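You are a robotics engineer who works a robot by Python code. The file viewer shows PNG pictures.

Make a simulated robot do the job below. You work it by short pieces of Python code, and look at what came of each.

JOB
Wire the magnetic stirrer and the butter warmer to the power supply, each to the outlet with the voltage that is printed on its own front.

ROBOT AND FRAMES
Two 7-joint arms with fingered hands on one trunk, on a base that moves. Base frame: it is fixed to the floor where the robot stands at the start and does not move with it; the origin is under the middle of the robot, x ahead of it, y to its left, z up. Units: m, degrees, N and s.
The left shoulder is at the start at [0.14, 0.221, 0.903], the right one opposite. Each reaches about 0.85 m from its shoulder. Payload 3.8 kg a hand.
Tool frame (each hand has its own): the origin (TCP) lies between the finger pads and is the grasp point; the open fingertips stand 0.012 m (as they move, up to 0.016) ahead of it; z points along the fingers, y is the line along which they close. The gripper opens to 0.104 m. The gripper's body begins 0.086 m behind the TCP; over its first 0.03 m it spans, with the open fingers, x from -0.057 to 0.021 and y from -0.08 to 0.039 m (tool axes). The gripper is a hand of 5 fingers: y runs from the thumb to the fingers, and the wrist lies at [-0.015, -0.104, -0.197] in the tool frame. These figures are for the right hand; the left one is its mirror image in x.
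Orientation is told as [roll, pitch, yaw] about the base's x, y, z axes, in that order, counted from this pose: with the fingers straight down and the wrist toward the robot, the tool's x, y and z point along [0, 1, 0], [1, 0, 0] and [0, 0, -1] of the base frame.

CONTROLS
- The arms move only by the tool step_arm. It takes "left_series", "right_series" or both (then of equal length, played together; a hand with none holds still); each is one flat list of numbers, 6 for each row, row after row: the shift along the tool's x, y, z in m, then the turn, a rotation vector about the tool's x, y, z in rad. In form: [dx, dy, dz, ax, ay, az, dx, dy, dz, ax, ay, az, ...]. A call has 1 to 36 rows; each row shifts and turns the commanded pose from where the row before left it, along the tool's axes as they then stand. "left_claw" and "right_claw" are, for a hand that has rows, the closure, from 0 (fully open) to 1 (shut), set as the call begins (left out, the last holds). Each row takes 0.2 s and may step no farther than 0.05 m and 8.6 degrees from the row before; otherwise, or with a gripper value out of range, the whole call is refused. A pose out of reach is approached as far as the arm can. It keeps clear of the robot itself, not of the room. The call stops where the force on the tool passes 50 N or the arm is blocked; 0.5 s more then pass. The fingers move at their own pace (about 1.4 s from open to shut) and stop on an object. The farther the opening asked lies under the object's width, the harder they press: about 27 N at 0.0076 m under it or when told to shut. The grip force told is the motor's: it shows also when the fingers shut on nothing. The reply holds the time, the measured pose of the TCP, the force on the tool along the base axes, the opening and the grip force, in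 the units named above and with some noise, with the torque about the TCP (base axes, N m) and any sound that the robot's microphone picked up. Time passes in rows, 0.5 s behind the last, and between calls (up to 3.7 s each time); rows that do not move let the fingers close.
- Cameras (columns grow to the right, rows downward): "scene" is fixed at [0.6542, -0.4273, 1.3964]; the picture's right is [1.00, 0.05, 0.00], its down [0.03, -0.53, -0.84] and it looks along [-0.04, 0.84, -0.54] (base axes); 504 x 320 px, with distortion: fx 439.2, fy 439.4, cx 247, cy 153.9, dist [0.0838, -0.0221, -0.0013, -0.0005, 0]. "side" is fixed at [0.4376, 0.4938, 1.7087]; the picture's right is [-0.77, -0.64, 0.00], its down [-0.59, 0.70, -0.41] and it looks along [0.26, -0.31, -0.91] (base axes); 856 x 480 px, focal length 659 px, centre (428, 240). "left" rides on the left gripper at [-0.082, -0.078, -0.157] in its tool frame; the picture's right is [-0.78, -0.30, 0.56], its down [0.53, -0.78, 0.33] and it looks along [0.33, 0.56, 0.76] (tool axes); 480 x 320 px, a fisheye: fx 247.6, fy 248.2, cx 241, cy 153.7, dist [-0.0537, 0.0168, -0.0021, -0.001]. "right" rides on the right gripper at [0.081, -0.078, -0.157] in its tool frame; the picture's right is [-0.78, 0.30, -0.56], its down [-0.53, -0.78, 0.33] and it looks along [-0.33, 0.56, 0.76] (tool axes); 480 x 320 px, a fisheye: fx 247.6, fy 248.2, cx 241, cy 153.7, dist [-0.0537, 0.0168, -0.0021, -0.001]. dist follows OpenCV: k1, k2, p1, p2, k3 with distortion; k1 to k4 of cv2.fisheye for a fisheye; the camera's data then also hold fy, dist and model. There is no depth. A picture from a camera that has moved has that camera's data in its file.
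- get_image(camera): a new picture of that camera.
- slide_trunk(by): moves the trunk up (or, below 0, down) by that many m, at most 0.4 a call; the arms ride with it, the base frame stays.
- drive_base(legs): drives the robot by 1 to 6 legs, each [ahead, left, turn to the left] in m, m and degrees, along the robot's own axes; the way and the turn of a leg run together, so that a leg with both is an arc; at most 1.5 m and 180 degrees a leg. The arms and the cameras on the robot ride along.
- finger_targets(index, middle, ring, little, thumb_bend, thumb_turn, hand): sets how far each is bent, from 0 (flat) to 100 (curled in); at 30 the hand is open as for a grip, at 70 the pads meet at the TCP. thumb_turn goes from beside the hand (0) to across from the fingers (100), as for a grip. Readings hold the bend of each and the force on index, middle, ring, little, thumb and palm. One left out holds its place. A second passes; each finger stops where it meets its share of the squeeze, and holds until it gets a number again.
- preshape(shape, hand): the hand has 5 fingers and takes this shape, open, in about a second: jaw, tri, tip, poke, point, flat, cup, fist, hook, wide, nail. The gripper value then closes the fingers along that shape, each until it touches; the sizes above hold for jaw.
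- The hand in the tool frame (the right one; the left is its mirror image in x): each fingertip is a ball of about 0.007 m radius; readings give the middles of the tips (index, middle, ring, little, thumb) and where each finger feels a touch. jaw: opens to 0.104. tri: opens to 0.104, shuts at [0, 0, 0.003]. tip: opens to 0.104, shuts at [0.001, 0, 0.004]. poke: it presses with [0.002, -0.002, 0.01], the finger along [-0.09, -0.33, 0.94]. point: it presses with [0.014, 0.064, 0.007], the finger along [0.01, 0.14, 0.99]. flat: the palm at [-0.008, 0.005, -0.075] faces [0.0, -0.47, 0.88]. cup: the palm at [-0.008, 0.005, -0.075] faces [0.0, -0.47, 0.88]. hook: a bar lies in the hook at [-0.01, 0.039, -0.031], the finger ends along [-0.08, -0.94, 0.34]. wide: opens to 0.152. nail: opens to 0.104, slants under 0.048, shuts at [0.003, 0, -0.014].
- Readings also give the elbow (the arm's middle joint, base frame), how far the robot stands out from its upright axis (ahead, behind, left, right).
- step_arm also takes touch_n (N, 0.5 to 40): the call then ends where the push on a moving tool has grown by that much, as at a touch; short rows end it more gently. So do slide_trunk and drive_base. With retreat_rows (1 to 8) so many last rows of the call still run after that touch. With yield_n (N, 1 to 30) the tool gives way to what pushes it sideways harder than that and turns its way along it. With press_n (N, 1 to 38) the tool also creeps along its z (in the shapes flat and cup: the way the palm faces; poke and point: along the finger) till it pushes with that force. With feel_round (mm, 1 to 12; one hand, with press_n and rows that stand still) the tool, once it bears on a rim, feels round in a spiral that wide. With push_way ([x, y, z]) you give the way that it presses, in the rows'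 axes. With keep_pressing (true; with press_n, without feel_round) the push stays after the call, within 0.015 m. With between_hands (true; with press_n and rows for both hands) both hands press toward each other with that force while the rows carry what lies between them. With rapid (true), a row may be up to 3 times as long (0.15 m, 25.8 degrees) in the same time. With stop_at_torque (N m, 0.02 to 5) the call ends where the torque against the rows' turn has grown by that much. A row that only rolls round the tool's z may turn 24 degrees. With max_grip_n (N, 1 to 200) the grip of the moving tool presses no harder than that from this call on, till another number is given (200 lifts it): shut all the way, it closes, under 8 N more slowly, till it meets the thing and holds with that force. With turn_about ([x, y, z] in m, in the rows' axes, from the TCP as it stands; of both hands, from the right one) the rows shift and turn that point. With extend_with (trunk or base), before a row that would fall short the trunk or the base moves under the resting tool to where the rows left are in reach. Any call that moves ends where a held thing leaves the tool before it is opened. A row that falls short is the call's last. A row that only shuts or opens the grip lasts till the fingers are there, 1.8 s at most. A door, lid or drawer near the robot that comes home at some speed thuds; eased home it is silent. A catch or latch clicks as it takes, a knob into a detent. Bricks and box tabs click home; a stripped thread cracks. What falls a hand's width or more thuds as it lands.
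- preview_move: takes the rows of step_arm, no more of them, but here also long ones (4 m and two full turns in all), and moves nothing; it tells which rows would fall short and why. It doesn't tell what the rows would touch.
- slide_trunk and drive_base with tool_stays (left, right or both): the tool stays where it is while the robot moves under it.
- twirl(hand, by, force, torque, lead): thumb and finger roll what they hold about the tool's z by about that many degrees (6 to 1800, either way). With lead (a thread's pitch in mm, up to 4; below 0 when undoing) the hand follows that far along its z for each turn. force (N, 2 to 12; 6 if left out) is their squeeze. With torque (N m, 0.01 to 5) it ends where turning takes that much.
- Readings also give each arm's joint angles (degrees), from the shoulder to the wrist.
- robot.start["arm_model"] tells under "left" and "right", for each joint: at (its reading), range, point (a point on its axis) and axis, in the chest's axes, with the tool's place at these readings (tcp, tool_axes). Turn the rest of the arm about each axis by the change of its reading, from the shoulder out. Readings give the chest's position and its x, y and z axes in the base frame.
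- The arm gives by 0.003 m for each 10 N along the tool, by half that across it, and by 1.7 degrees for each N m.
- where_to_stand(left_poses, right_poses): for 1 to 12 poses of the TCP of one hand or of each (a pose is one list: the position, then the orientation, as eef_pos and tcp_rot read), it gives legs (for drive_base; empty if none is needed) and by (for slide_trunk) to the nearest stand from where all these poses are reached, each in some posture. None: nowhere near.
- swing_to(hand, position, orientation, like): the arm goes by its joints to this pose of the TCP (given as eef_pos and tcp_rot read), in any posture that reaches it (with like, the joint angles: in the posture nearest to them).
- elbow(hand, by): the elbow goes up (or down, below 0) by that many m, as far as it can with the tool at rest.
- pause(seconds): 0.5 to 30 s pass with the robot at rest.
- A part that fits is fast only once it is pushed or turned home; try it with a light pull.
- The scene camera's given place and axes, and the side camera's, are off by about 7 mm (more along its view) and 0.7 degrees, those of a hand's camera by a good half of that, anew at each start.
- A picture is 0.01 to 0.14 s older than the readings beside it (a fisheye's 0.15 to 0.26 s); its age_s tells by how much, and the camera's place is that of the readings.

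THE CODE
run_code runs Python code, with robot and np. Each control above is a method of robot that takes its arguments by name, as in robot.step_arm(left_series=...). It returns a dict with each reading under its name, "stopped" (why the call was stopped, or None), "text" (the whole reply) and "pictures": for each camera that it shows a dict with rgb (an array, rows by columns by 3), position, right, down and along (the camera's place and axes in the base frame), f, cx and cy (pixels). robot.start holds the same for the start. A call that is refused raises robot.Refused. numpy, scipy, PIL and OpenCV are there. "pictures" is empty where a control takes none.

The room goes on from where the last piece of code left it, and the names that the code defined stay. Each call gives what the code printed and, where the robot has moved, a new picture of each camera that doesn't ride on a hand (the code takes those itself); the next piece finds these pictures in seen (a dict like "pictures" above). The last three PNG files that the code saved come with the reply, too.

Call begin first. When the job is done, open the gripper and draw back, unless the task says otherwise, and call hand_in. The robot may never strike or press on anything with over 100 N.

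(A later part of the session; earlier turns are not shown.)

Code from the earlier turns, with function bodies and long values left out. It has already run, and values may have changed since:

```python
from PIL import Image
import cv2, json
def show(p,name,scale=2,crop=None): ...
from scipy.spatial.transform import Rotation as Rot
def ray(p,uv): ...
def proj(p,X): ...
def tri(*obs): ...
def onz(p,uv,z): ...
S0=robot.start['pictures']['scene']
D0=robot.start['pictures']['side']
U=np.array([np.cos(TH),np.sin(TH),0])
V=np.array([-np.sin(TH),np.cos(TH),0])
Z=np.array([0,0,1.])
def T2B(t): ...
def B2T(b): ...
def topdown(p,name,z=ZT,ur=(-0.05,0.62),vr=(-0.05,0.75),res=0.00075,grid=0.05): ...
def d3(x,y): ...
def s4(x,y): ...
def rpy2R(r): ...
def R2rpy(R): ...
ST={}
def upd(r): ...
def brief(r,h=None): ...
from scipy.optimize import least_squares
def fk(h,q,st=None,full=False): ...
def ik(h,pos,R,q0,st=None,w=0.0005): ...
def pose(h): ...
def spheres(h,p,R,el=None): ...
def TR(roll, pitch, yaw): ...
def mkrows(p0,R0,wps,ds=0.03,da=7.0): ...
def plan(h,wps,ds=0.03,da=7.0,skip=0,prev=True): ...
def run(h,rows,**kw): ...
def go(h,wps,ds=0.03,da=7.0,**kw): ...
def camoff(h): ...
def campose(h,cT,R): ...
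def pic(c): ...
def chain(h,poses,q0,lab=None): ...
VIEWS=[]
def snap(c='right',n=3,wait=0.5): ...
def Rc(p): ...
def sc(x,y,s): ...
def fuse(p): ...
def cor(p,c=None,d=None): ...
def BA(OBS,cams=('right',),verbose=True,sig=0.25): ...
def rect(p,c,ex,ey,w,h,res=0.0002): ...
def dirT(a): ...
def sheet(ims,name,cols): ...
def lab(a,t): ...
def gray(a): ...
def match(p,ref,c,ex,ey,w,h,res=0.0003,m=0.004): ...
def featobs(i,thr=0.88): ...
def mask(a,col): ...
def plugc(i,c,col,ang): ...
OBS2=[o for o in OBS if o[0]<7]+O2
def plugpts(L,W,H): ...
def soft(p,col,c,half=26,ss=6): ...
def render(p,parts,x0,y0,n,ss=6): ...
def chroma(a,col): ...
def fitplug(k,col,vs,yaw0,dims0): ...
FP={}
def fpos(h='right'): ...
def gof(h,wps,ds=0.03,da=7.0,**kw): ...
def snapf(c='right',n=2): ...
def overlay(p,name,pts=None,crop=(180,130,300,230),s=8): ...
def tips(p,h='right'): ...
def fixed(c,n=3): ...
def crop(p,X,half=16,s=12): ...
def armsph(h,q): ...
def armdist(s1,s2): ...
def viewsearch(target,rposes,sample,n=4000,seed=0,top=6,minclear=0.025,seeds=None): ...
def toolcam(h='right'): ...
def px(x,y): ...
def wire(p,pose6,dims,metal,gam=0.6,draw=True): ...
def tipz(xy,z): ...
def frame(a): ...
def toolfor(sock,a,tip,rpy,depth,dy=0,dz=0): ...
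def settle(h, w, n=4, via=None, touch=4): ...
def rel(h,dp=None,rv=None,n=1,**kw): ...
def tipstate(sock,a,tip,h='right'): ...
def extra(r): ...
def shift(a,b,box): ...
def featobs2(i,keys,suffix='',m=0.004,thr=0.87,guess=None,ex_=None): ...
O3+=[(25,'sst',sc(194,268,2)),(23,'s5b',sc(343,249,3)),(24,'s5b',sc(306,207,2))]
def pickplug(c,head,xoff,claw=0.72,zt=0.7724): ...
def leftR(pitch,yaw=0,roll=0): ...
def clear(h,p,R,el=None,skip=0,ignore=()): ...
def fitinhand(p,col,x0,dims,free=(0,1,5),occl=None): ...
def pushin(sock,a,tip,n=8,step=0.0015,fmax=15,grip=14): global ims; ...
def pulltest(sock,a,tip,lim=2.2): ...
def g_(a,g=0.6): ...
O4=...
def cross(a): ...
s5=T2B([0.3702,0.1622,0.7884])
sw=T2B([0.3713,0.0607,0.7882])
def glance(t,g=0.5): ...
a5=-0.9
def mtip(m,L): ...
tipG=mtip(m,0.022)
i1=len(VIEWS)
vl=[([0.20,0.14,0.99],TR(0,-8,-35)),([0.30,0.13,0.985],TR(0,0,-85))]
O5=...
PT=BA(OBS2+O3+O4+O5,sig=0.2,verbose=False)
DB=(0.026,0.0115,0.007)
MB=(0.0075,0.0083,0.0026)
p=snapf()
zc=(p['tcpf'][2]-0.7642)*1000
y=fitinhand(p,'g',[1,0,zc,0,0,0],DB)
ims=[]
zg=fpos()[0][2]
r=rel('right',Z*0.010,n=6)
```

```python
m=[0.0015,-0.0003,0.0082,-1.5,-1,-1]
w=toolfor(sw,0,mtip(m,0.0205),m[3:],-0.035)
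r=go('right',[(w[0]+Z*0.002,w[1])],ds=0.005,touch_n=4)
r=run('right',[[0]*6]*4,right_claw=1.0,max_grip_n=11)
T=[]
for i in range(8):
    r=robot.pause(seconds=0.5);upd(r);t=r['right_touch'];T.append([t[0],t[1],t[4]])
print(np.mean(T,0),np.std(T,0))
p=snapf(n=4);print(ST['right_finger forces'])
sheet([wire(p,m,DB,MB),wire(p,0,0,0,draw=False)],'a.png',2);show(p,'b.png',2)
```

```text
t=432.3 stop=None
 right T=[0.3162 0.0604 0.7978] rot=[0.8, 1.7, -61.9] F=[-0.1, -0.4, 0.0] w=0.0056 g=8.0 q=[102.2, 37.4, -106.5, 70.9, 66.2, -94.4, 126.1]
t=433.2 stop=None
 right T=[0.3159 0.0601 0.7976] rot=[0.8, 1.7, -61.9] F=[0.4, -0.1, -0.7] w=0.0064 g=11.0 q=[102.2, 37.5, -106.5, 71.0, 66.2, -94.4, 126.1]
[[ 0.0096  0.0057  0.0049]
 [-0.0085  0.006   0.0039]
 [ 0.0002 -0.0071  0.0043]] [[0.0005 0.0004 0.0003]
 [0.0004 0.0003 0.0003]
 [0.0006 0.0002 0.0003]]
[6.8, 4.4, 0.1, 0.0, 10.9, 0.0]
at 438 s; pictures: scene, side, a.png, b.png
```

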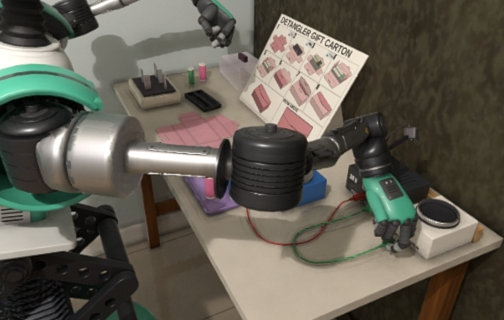

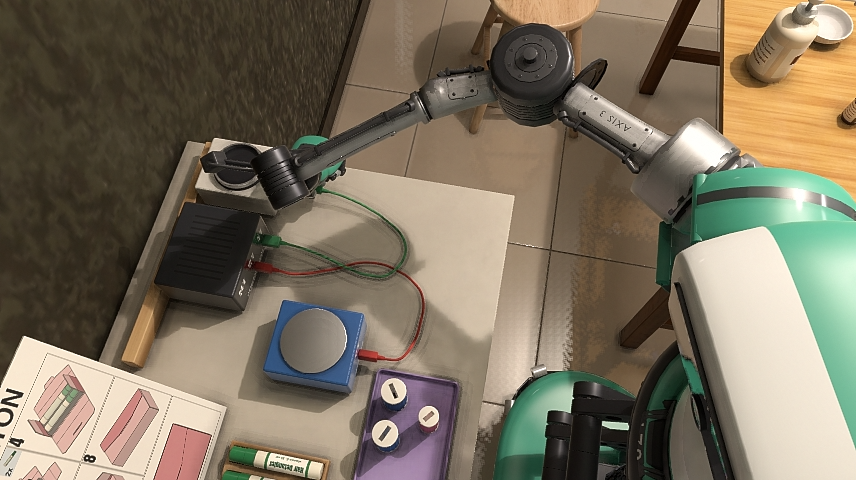

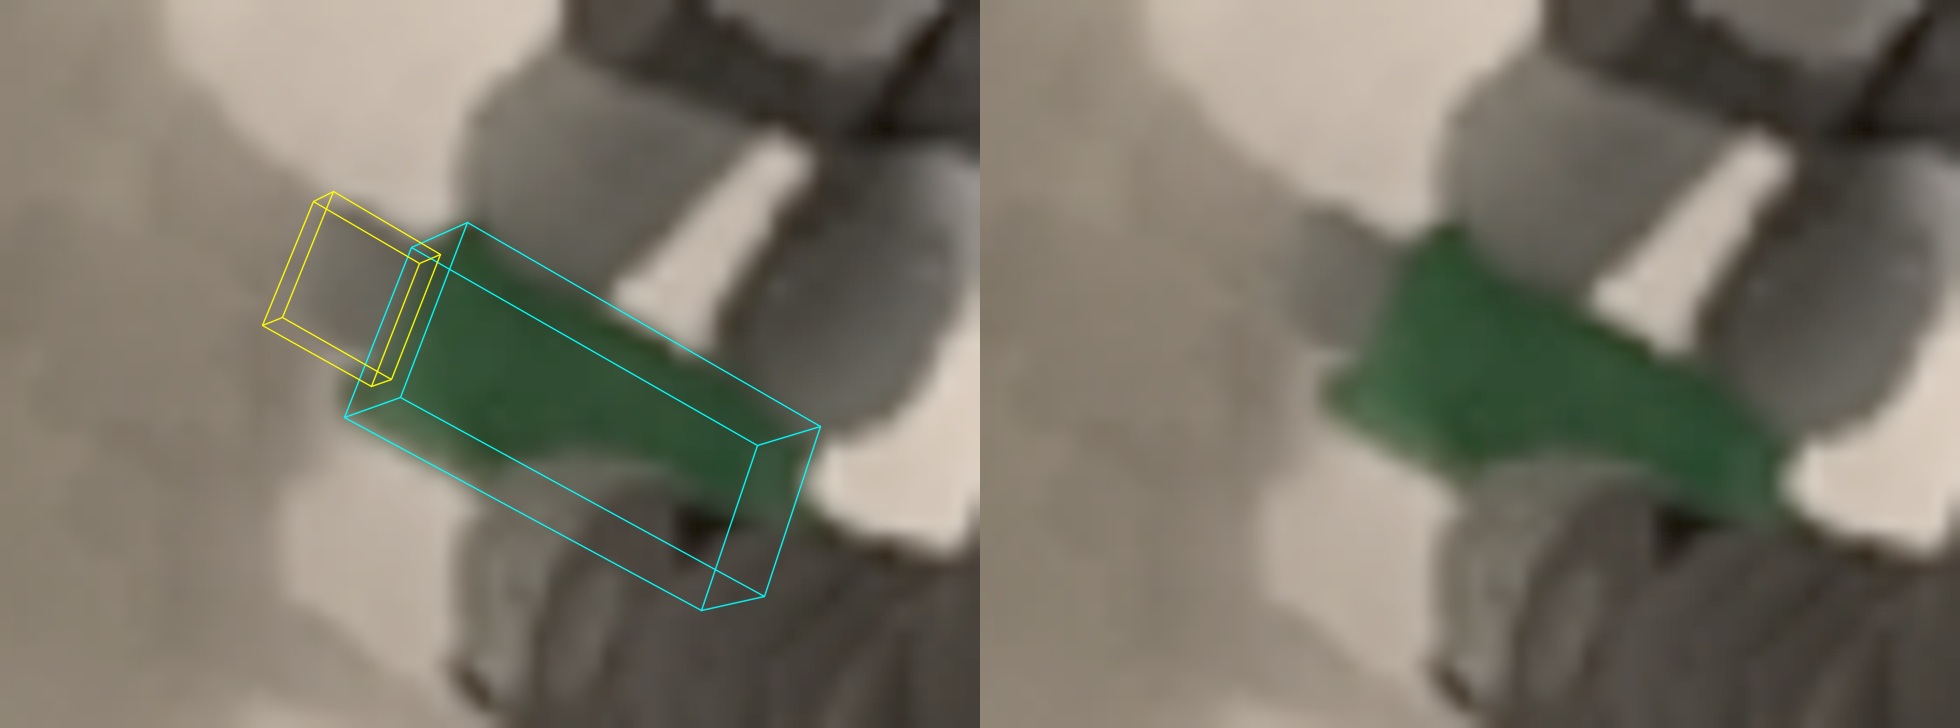

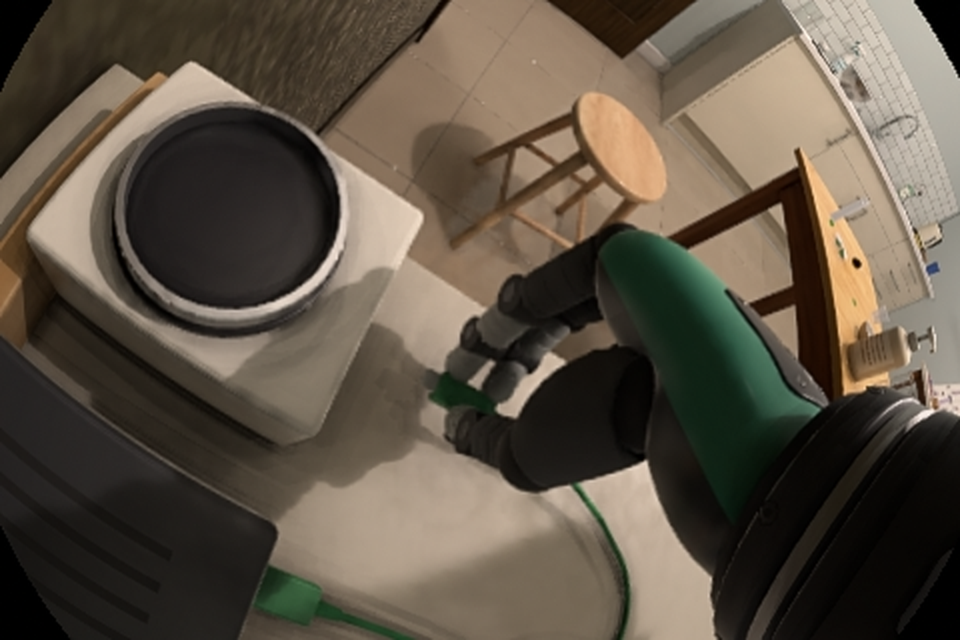

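```python
m=[0.0016,-0.0004,0.0081,-1,-2,-1];tipC=mtip(m,0.020);print(tipC)
w=toolfor(sw,0,tipC,m[3:],-0.005)
r=gof('right',[(w[0]-U*0.024,w[1])],ds=0.004)
est=settle('right',w,6,-U*0.02)
tipstate(sw,0,tipC)
ims=[];glance('pre')
r=rel('right',U*0.009,n=15,touch_n=3.5);extra(r)
tipstate(sw,0,tipC);glance('touch');sheet(ims,'a.png',2)
sd=fixed('side');sn=fixed('scene');print('warm',shift(D0,sd,(195,140,225,200)),shift(S0,sn,(440,200,485,245)))
```

```text
[ 0.0216 -0.0007  0.0088]
t=439.0 stop=None
 right T=[0.3207 0.0615 0.7966] rot=[1.7, 1.0, -62.0] F=[0.6, 0.4, 0.1] w=0.0061 g=10.9 q=[102.0, 36.8, -106.7, 70.4, 65.2, -94.0, 126.9]
errs mm [[0.0, 0.0, 0.0], [-0.1, 0.1, 0.5], [-0.0, -0.2, -0.9], [-0.4, 0.5, 0.4], [-1.2, 0.7, -0.1], [-1.3, 1.5, -0.2], [-1.3, -0.8, -1.1]] est-target [-0.11 -0.18 -0.15] rot err [-0.1   0.17  0.11]
tip(depth,right,down) mm [-5.8  1.4  1.1] F [0.  0.3 0.3] fing [5.7, 5.3, 0.1, 0.0, 10.4, 0.0] [[0.0097, 0.0054, 0.005], [-0.0091, 0.0055, 0.0041], None, None, [0.0012, -0.0079, 0.0055]]
pre 11.0 [5.7, 5.3, 0.1, 0.0, 10.4, 0.0] [[0.0097, 0.0054, 0.005], [-0.0091, 0.0055, 0.0041], None, None, [0.0012, -0.0079, 0.0055]] [[0.0099, 0.0108, 0.0052], [-0.0087, 0.0102, 0.0047]] [0.0008, -0.0121, 0.0028] [0.5, 0.0, -0.4]
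stopped in row 15 (right hand): the force on the tool changed by as much as was asked; the commanded pose now lies on the row's line, as far along as the tool got | right joints allow a turn about the tool's z of: [20.0, -100.0] / stopped in row 15 (right hand): the force on the tool changed by as much as was asked; the commanded pose now lies on the row's line, as far along as the tool got
tip(depth,right,down) mm [ 0.7  0.1 -0. ] F [-1.9 -0.1 -0.3] fing [5.6, 5.9, 0.1, 0.0, 10.2, 0.1] [[0.01, 0.0063, 0.0049], [-0.0088, 0.006, 0.0051], None, None, [0.0002, -0.0071, 0.0038]]
touch 10.6 [5.6, 5.9, 0.1, 0.0, 10.2, 0.1] [[0.01, 0.0063, 0.0049], [-0.0088, 0.006, 0.0051], None, None, [0.0002, -0.0071, 0.0038]] [[0.0099, 0.0108, 0.0052], [-0.0087, 0.0102, 0.0047]] [-0.0004, -0.0128, 0.0033] [-2.0, -1.0, 0.9]
warm (array([ 0.09, -0.07], dtype=float32), 0.896) (array([-0.02,  0.02], dtype=float32), 1.0)
at 451 s; pictures: scene, side, a.png
```

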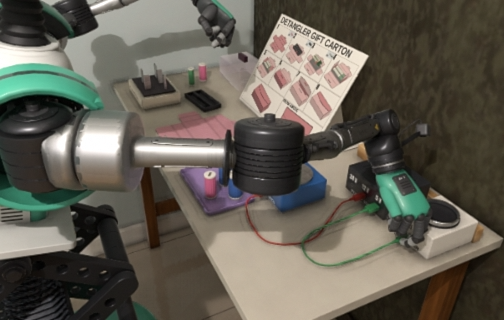

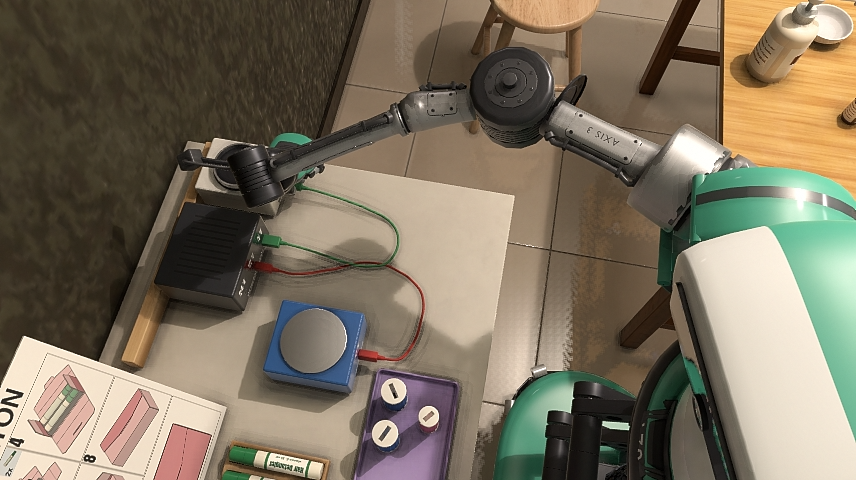

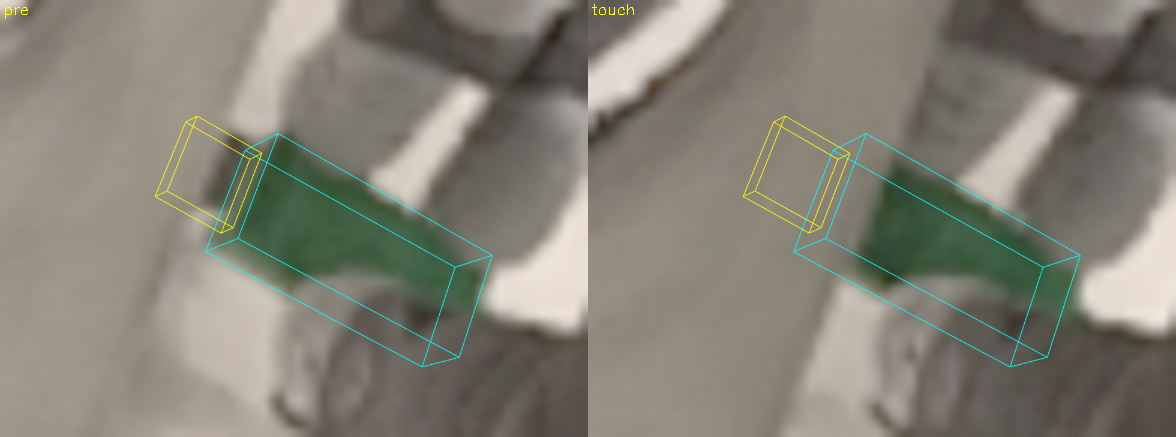

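```python
pushin(sw,0,tipC,n=4,grip=12,fmax=7);print(ST['right_torque'])
sd=fixed('side');sn=fixed('scene');print('warm',shift(D0,sd,(195,140,225,200)),shift(S0,sn,(440,200,485,245)))
```

```text
None [] tip(depth,right,down) mm [ 1.   0.2 -0.5] F [-3.  -0.3  0.2] fing [5.2, 6.1, 0.0, 0.0, 10.1, 0.1] [[0.0109, 0.0059, 0.0044], [-0.009, 0.0063, 0.0047], None, None, [0.0001, -0.0074, 0.0048]]
   left [0.23, -0.4, 0.05]
None [] tip(depth,right,down) mm [ 2.9  0.5 -0.2] F [-6.8 -0.3 -1.2] fing [5.8, 6.0, 0.1, 0.0, 10.6, 0.1] [[0.0104, 0.0067, 0.0053], [-0.0091, 0.006, 0.004], None, None, [-0.0004, -0.0074, 0.0056]]
   left [0.19, 0.18, -0.51]
None [] tip(depth,right,down) mm [ 3.6 -0.7  0.2] F [-7.1 -0.9 -1. ] fing [5.2, 6.3, 0.0, 0.0, 10.7, 0.1] [[0.0084, 0.0062, 0.0047], [-0.0095, 0.0061, 0.0044], None, None, [0.0005, -0.0071, 0.0051]]
   left [0.15, 0.15, 0.35]
[-0.04, 0.01, 0.0]
warm (array([-0.03, -0.12], dtype=float32), 0.897) (array([ 0.  , -0.01], dtype=float32), 0.998)
at 455 s; pictures: scene, side, a.png
```

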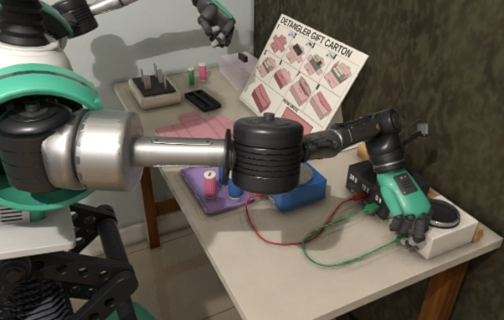

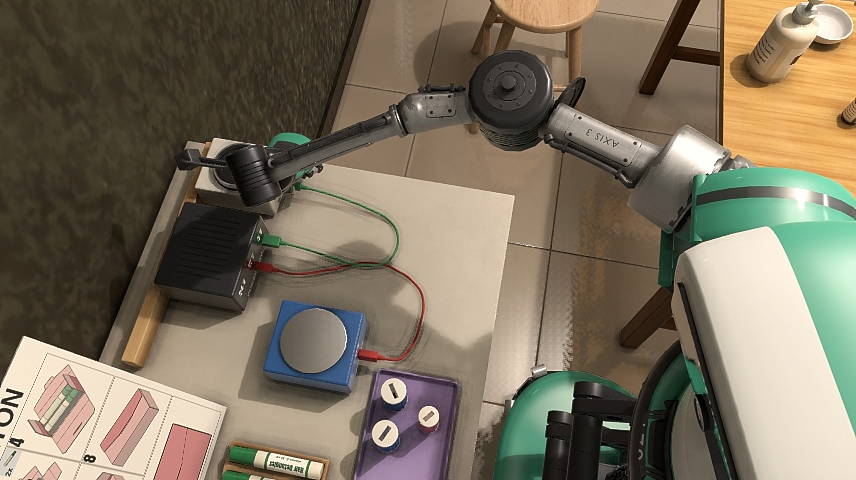

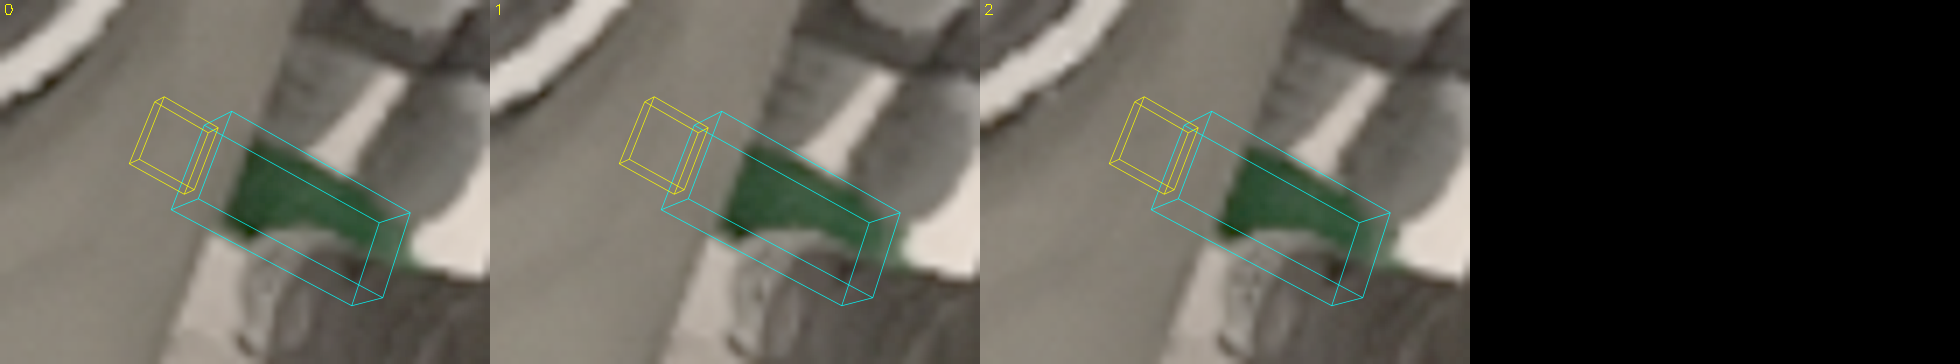

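```python
pushin(sw,0,tipC,n=5,grip=12,fmax=11);print(ST['right_torque'])
sd=fixed('side');sn=fixed('scene');print('warm',shift(D0,sd,(195,140,225,200)),shift(S0,sn,(440,200,485,245)))
```

```text
None [] tip(depth,right,down) mm [4.9 0.5 0.2] F [-8.3 -0.8 -1.4] fing [5.1, 6.4, 0.0, 0.0, 10.8, 0.1] [[0.0086, 0.0063, 0.0048], [-0.0087, 0.0056, 0.0051], None, None, [-0.0002, -0.0072, 0.0047]]
   left [0.28, 0.38, -0.18]
None [] tip(depth,right,down) mm [ 4.8 -0.  -0.7] F [-11.1  -1.3  -1.3] fing [5.2, 6.2, 0.0, 0.0, 11.7, 0.0] [[0.0087, 0.0049, 0.0046], [-0.0094, 0.0066, 0.0042], None, None, [-0.0003, -0.0072, 0.0049]]
   left [0.16, -0.03, 0.63]
[0.01, 0.09, 0.0]
warm (array([-0.16, -0.15], dtype=float32), 0.896) (array([ 0.12, -0.07], dtype=float32), 0.998)
at 458 s; pictures: scene, side, a.png
```

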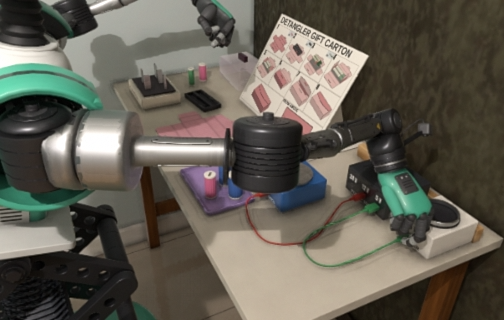

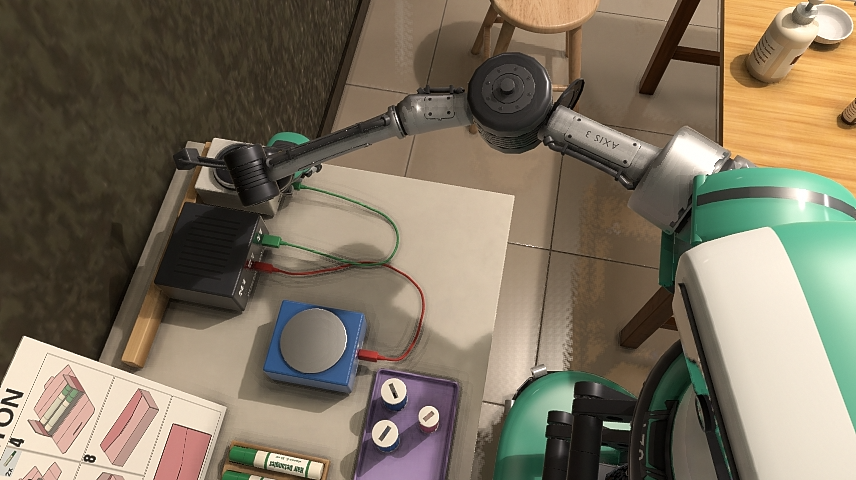

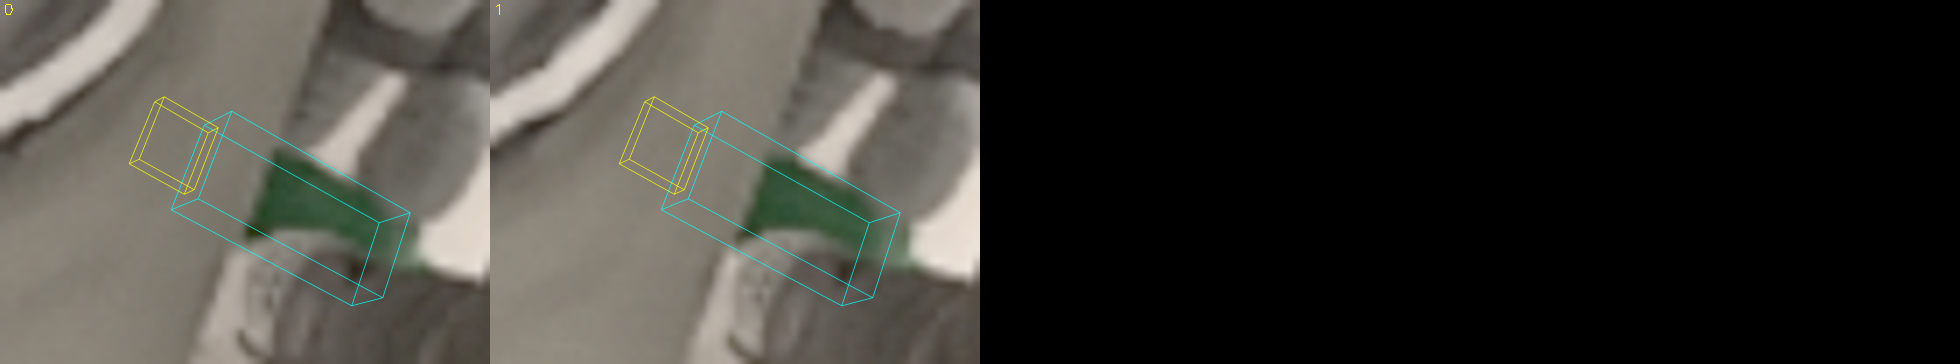

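```python
pushin(sw,0,tipC,n=3,grip=13,fmax=14.5);print(ST['right_torque'])
sd=fixed('side');sn=fixed('scene');print('warm',shift(D0,sd,(195,140,225,200)),shift(S0,sn,(440,200,485,245)))
```

```text
None [] tip(depth,right,down) mm [ 6.2 -0.4 -0. ] F [-12.2  -1.3  -2.6] fing [6.4, 5.9, 0.1, 0.1, 12.8, 0.0] [[0.009, 0.0047, 0.005], [-0.0099, 0.0064, 0.0047], None, None, [0.0, -0.0061, 0.0057]]
   left [-0.22, -0.07, -0.12]
None [] tip(depth,right,down) mm [ 5.9  0.  -1.4] F [-16.   -1.   -1.9] fing [8.1, 6.1, 0.0, 0.1, 12.6, 0.1] [[0.0082, 0.0059, 0.005], [-0.0099, 0.0063, 0.0042], None, None, [-0.0001, -0.0072, 0.0061]]
   left [-0.32, -0.16, 0.09]
[0.03, 0.05, -0.05]
warm (array([-0.17, -0.13], dtype=float32), 0.89) (array([0.16, 0.01], dtype=float32), 0.997)
at 461 s; pictures: scene, side, a.png
```

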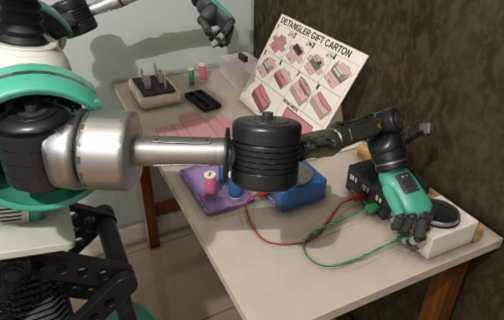

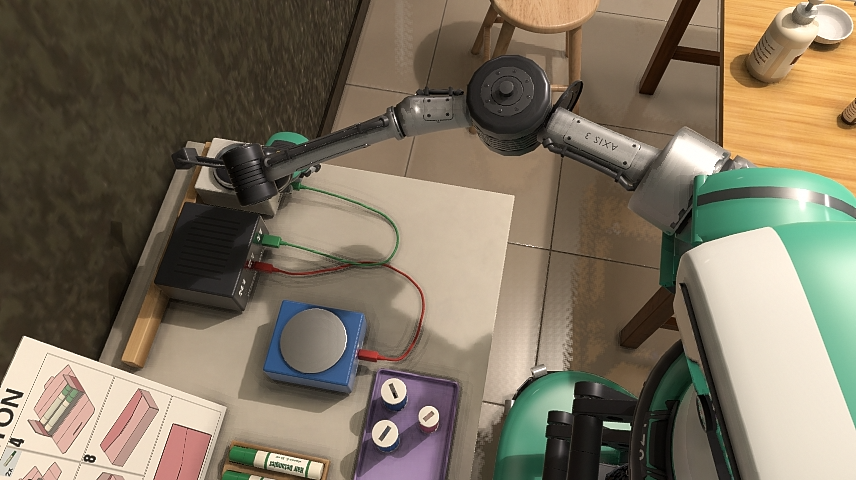

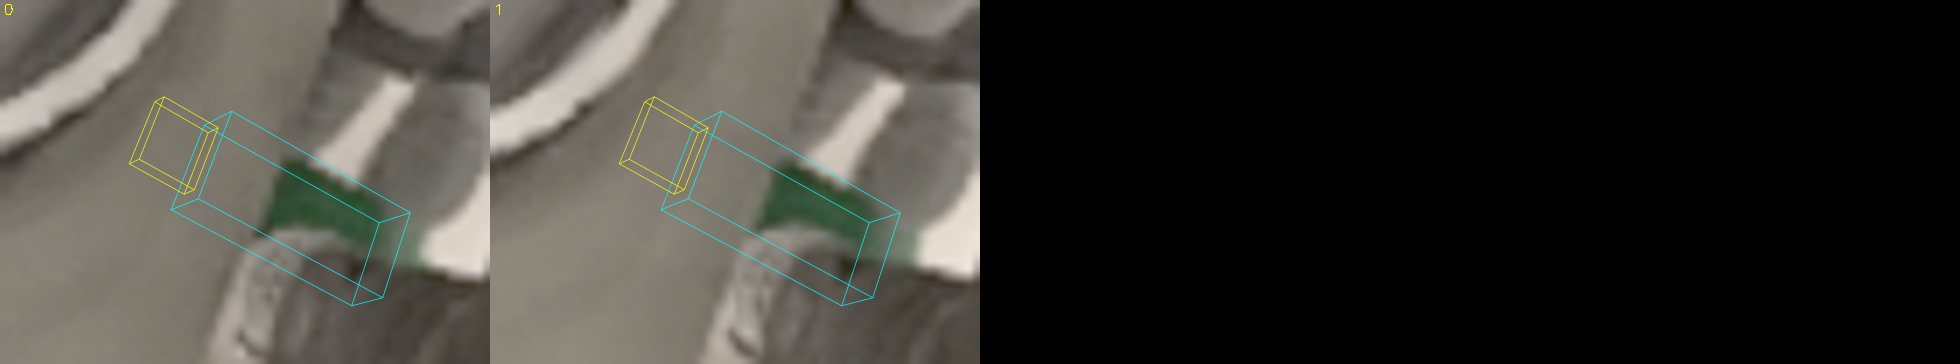

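```python
ims=[]
for i in range(8):
    f=-U@np.array(ST['right_mean force'])
    if f<1.0: break
    r=rel('right',-U*min(0.003,max(0.0006,f*0.0003)),n=3);tipstate(sw,0,tipC)
for d in [0.0015,-0.003,0.0015]:
    r=rel('right',Z*d,n=2);print(d,end=' ');tipstate(sw,0,tipC)
glance('eased');sheet(ims,'a.png',1)
```

```text
tip(depth,right,down) mm [ 6.5 -0.4 -1.4] F [-9.9 -2.  -2.3] fing [6.0, 5.8, 0.0, 0.0, 13.5, 0.0] [[0.0091, 0.0048, 0.0038], [-0.01, 0.0063, 0.005], None, None, [-0.0002, -0.0067, 0.006]]
tip(depth,right,down) mm [ 5.2 -0.6 -1.6] F [-4.7 -1.  -1.6] fing [5.5, 5.9, 0.1, 0.1, 11.7, 0.0] [[0.0091, 0.0059, 0.0042], [-0.0102, 0.0059, 0.0048], None, None, [-0.0002, -0.0075, 0.006]]
tip(depth,right,down) mm [ 4.8 -0.4 -1.7] F [-1.7 -1.6 -0.8] fing [4.9, 5.8, 0.1, 0.0, 11.5, 0.1] [[0.0094, 0.0059, 0.0044], [-0.0103, 0.0057, 0.0053], None, None, [0.0011, -0.0066, 0.0067]]
tip(depth,right,down) mm [ 3.5  2.1 -0.9] F [-0.3  2.2 -1.4] fing [2.9, 0.0, 0.1, 0.0, 0.0, 0.1] [[0.0095, 0.0033, 0.0071], None, None, None, None]
0.0015 tip(depth,right,down) mm [ 3.2  2.1 -1.2] F [-0.9  1.6 -1.2] fing [0.1, 0.0, 0.0, 0.0, 0.0, 0.0] [[0.0078, 0.0031, 0.0061], None, None, None, None]
-0.003 tip(depth,right,down) mm [3.8 1.  0.6] F [-2.8  1.4 -3.6] fing [0.0, 0.0, 0.0, 0.0, 0.0, 0.0] [[0.0078, 0.0031, 0.0061], None, None, None, None]
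0.0015 tip(depth,right,down) mm [3.5 0.7 0.3] F [-1.9  1.3 -1.4] fing [0.1, 0.0, 0.1, 0.0, 0.1, 0.0] [[0.0078, 0.0031, 0.0061], None, None, None, None]
eased 13.4 [0.1, 0.0, 0.1, 0.0, 0.1, 0.0] [[0.0078, 0.0031, 0.0061], None, None, None, None] [[0.0088, 0.0035, 0.0042], [-0.0086, 0.0036, 0.002]] [0.0013, -0.0019, 0.0005] [-0.2, -1.9, 1.9]
at 471 s; pictures: scene, side, a.png
```

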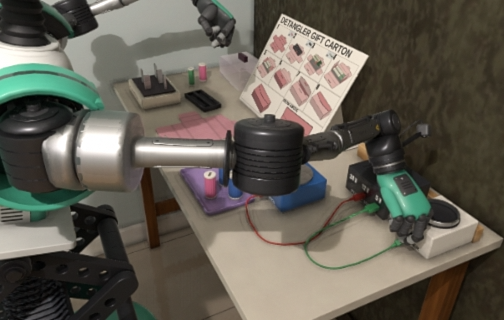

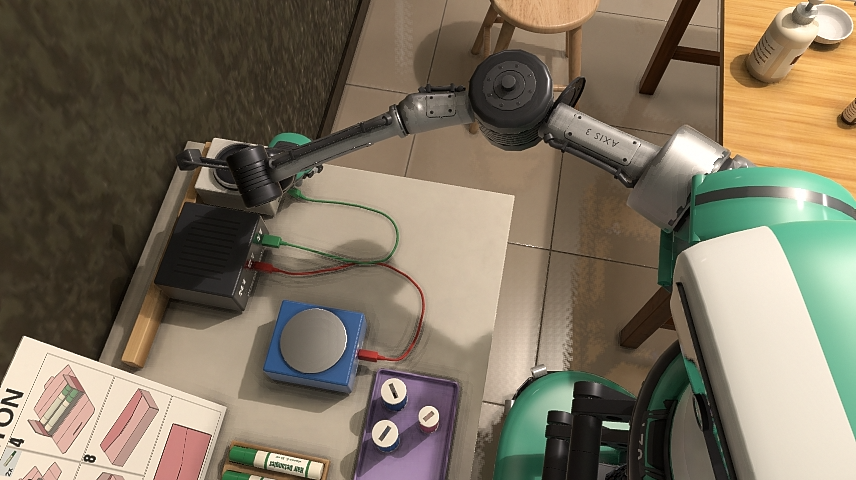

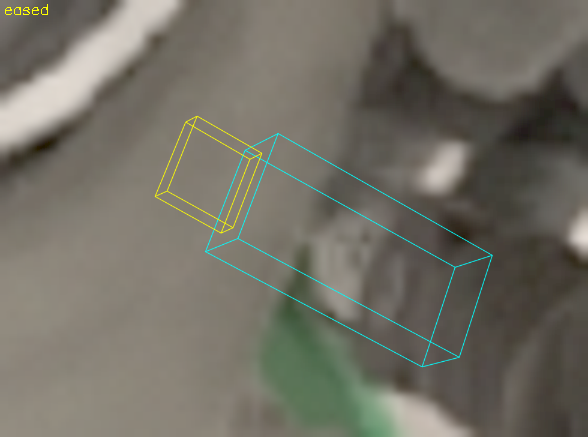

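```python
r=rel('right',-U*0.006+Z*0.002,n=3);extra(r)
r=rel('right',-U*0.02+Z*0.04,n=6,right_claw=0.76);extra(r)
i2=len(VIEWS)
vl=[([0.32,0.13,0.985],TR(0,0,-85)),([0.22,0.14,0.98],TR(0,-8,-35))]
for c,R in vl:
    w=campose('right',c,R);rows=plan('right',[w]);r=run('right',rows);snapf(n=3)
Image.fromarray(np.hstack([VIEWS[-2]['rgb'],VIEWS[-1]['rgb']])).resize((1920,640),Image.LANCZOS).save('c.png')
sheet([cross(g_(rect(cor(VIEWS[i]),T2B([0.35,0.06,0.767]),-V,-U,0.09,0.09,0.00012),0.8)) for i in(i2,i2+1)],'b.png',2)
```

```text
None | right joints allow a turn about the tool's z of: [30.0, -100.0]
None | right joints allow a turn about the tool's z of: [40.0, -180.0]
rows 3 clear (0.0606, 'warm', 0) ikerr 0.0 q [ 107.   53. -107.   96.   63. -100.  128.]
every row is in reach
right fingertips at the last pose, as now bent (base frame): [[0.867, 0.162, 0.824], [0.852, 0.151, 0.824], [0.824, 0.165, 0.883], [0.814, 0.16, 0.89], [0.837, 0.19, 0.825]]
t=474.3 stop=None
 right T=[0.2477 0.0444 0.8257] rot=[0.0, -0.2, -56.3] F=[0.5, 0.4, -0.8] w=0.0244 g=0.1 q=[106.8, 52.6, -107.4, 95.7, 62.4, -99.5, 128.2]
rows 8 clear (0.0649, 'table', 0) ikerr 0.0 q [ 112.   73. -114.  114.   40.  -69.   89.]
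every row is in reach
right fingertips at the last pose, as now bent (base frame): [[0.889, 0.159, 0.837], [0.888, 0.141, 0.837], [0.852, 0.129, 0.891], [0.849, 0.118, 0.898], [0.849, 0.154, 0.832]]
t=476.9 stop=None
 right T=[0.2529 0.0165 0.8374] rot=[0.0, -7.9, -5.6] F=[-0.5, 0.1, -0.2] w=0.0244 g=0.0 q=[110.5, 74.0, -112.0, 114.1, 40.1, -69.2, 88.3]
at 477 s; pictures: scene, side, c.png, b.png
```

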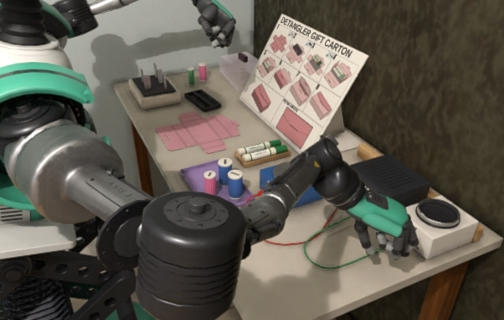

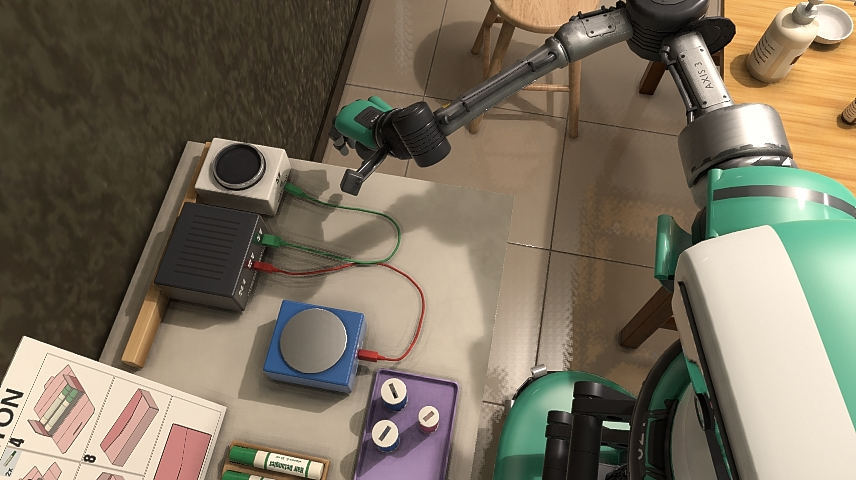

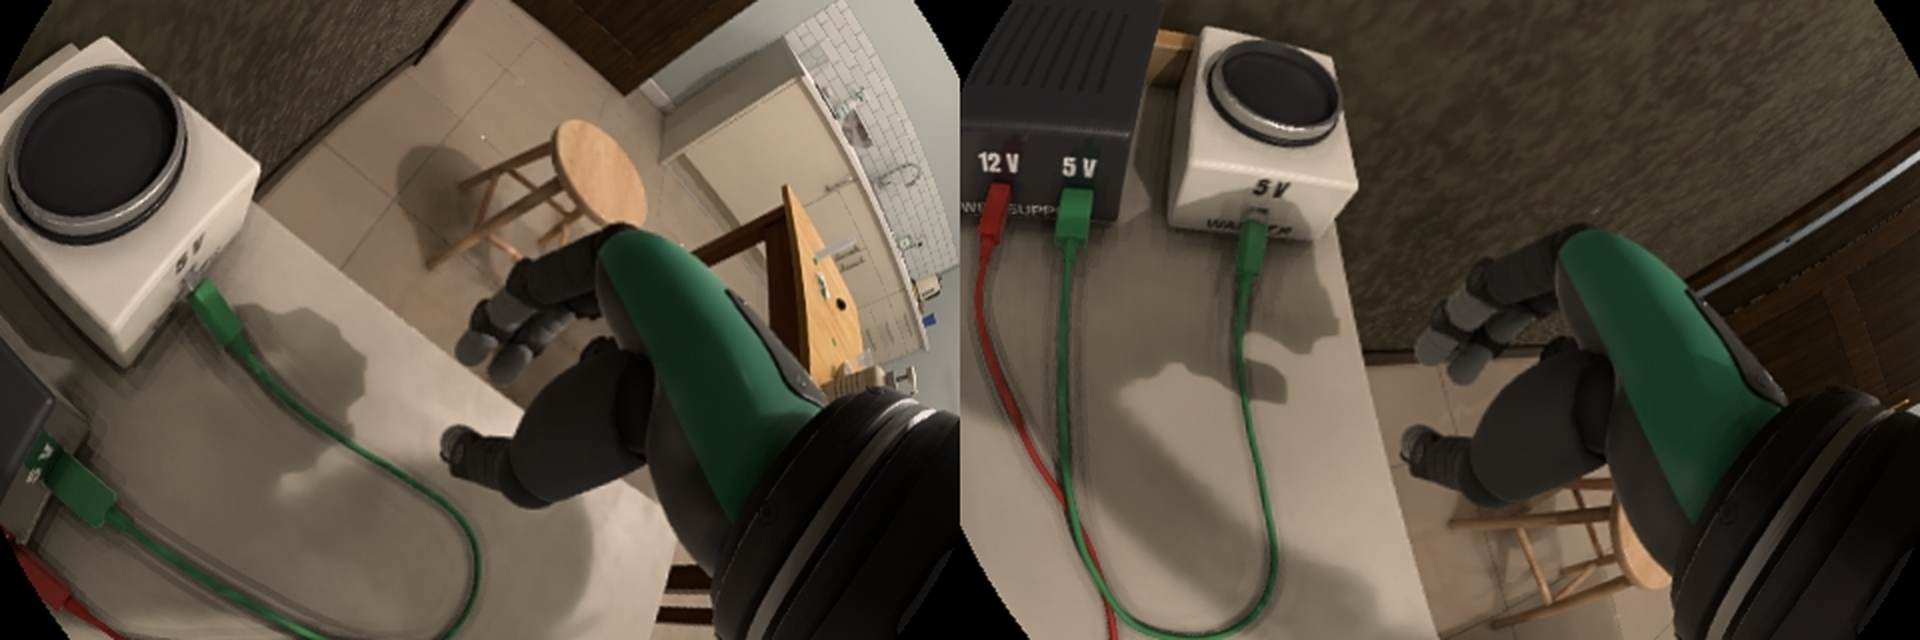

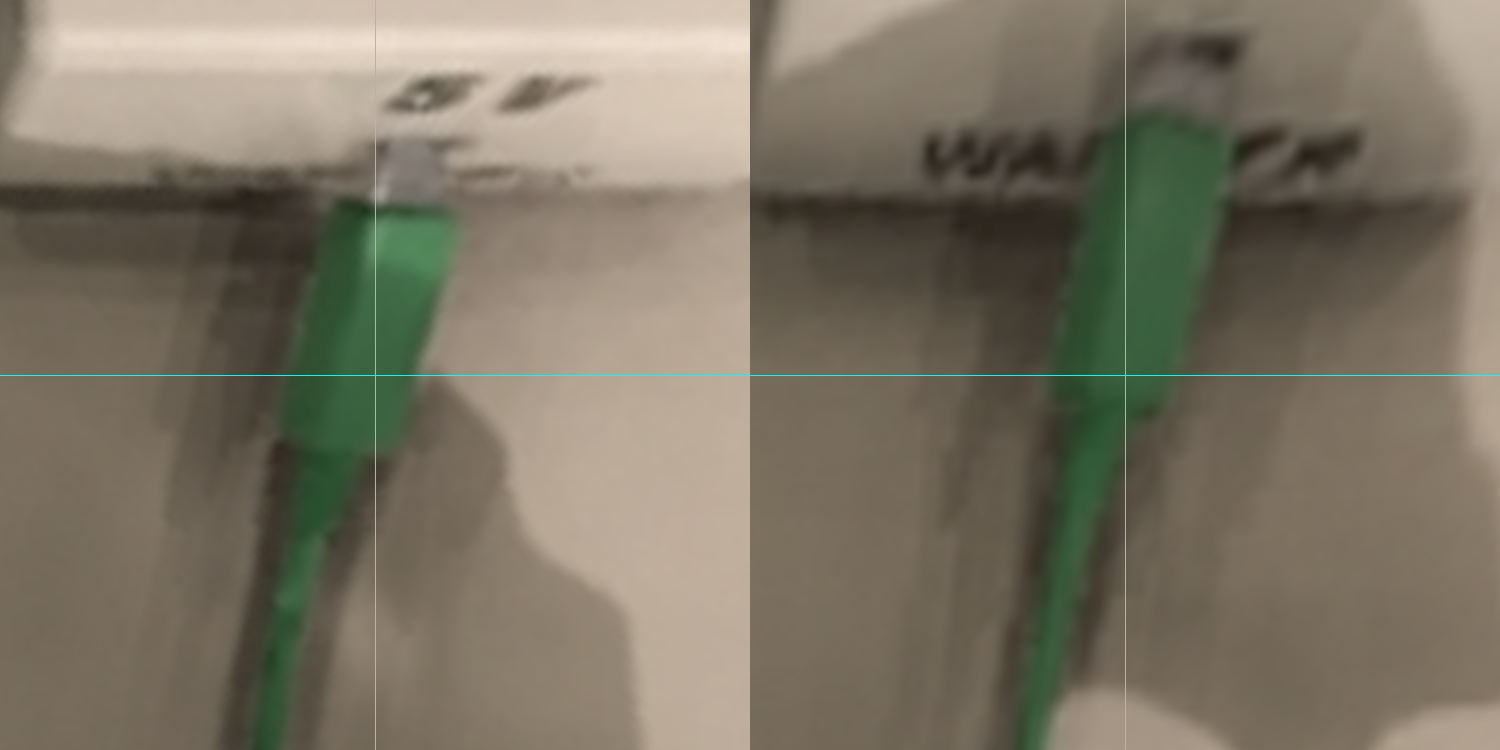

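```python
vl=[([0.21,0.04,0.95],TR(0,-22,5)),([0.27,0.17,0.95],TR(-15,-5,-55))]
for c,R in vl:
    w=campose('right',c,R);rows=plan('right',[w]);r=run('right',rows);snapf(n=3)
print(len(VIEWS)-i2)
def crop2(p,X,half=24,s=14):
    uv=proj(cor(p),X)[0];x0,y0=int(uv[0])-half,int(uv[1])-half
    a=np.array(Image.fromarray(p['rgb']).crop((x0,y0,x0+2*half,y0+2*half)).resize((2*half*s,2*half*s),Image.BICUBIC))
    return g_(a,0.7),x0,y0
def wire2(p,c,R,dims,metal,half=24,s=14,X=None):
    im,x0,y0=crop2(p,c if X is None else X,half,s);q=cor(p)
    def P(Y): return np.round((proj(q,c+np.array(Y)@R.T)+0.5-[x0,y0])*s).astype(np.int32)
    def box(xa,xb,W,H,col):
        r=[[-W/2,-H/2],[W/2,-H/2],[W/2,H/2],[-W/2,H/2]]
        for x in(xa,xb): cv2.polylines(im,[P([[x,*a] for a in r])],True,col,1,cv2.LINE_AA)
        for a in r: cv2.polylines(im,[P([[xa,*a],[xb,*a]])],False,col,1,cv2.LINE_AA)
    L,W,H=dims;box(-L/2,L/2,W,H,(0,255,255));box(L/2,L/2+metal[0],metal[1],metal[2],(255,255,0));return im
def fit6(vs,c0,rpy0,dims):
    dat=[];b,cn=plugpts(*dims)
    def RR(r): return frame(0)@Rot.from_euler('xyz',r,degrees=True).as_matrix()
    for i in vs:
        p=cor(VIEWS[i]);a,x0,y0=soft(p,'g',c0,36);mm=np.clip((a[...,1]/(a.sum(2)+8)-0.338)/0.09,0,1)
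        bb,_=plugpts(0.04,0.026,0.024);w=(render(p,[c0+bb@RR(rpy0).T],x0,y0,72)>0.5)*(a.mean(2)>8)
        dat.append((p,mm,x0,y0,w))
    def f(x):
        R=RR(x[3:]);c=c0+x[:3]/1000
        return np.concatenate([((render(p,[c+b@R.T,c+cn@R.T],x0,y0,72)-mm)*w).ravel() for p,mm,x0,y0,w in dat])
    st=np.array([.3,.3,.3,2,1,1])
    s=least_squares(f,np.r_[0,0,0,rpy0],jac=lambda x:np.array([(f(x+d)-f(x-d))/(2*d.sum()) for d in np.diag(st)]).T,max_nfev=25)
    c=c0+s.x[:3]/1000;R=RR(s.x[3:]);print(B2T(c),s.x[3:].round(1),s.cost,'tip',B2T(c+R@[0.02,0,0]));return c,R
vs=list(range(i2,len(VIEWS)))
O6=[]
for i in vs: O6+=featobs2(i,['LW5'])
print(O6)
c6,R6=fit6(vs,T2B([0.353,0.062,0.779]),[15,25,8],(0.027,0.012,0.007))
sheet([wire2(VIEWS[i],c6,R6,DB,MB) for i in vs],'a.png',2)
```

```text
rows 7 clear (0.0446, 'warm', 0) ikerr 0.0 q [ 115.   72. -126.   88.   57.  -11.   42.]
every row is in reach
right fingertips at the last pose, as now bent (base frame): [[0.984, 0.176, 0.838], [0.995, 0.162, 0.838], [0.965, 0.122, 0.883], [0.968, 0.111, 0.889], [0.959, 0.148, 0.824]]
t=479.3 stop=None
 right T=[ 0.3494 -0.0286  0.8345] rot=[0.1, -21.9, 34.1] F=[-0.3, 0.2, 0.0] w=0.0244 g=0.0 q=[117.5, 72.6, -127.0, 88.9, 58.4, -11.3, 40.5]
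rows 10 clear (0.0448, 'warm', 0) ikerr 0.0 q [ 113.   56. -116.  105.   54.  -96.  101.]
every row is in reach
right fingertips at the last pose, as now bent (base frame): [[0.857, 0.145, 0.822], [0.85, 0.129, 0.827], [0.821, 0.144, 0.885], [0.815, 0.136, 0.895], [0.818, 0.155, 0.822]]
t=482.3 stop=None
 right T=[0.2223 0.03   0.827 ] rot=[-15.1, -5.2, -26.2] F=[0.1, -0.2, 1.2] w=0.0244 g=0.1 q=[108.5, 57.8, -110.5, 106.0, 51.1, -98.1, 100.4]
4
[(54, 'LW5', (np.float64(142.6015740324636), np.float64(142.35191058915834))), (55, 'LW5', (np.float64(128.9753016192733), np.float64(46.71033934831861)))]
[0.3532 0.0646 0.7806] [20.2 22.4  9. ] 33.061188 tip [0.3715 0.0617 0.7882]
at 483 s; pictures: scene, side, a.png
```

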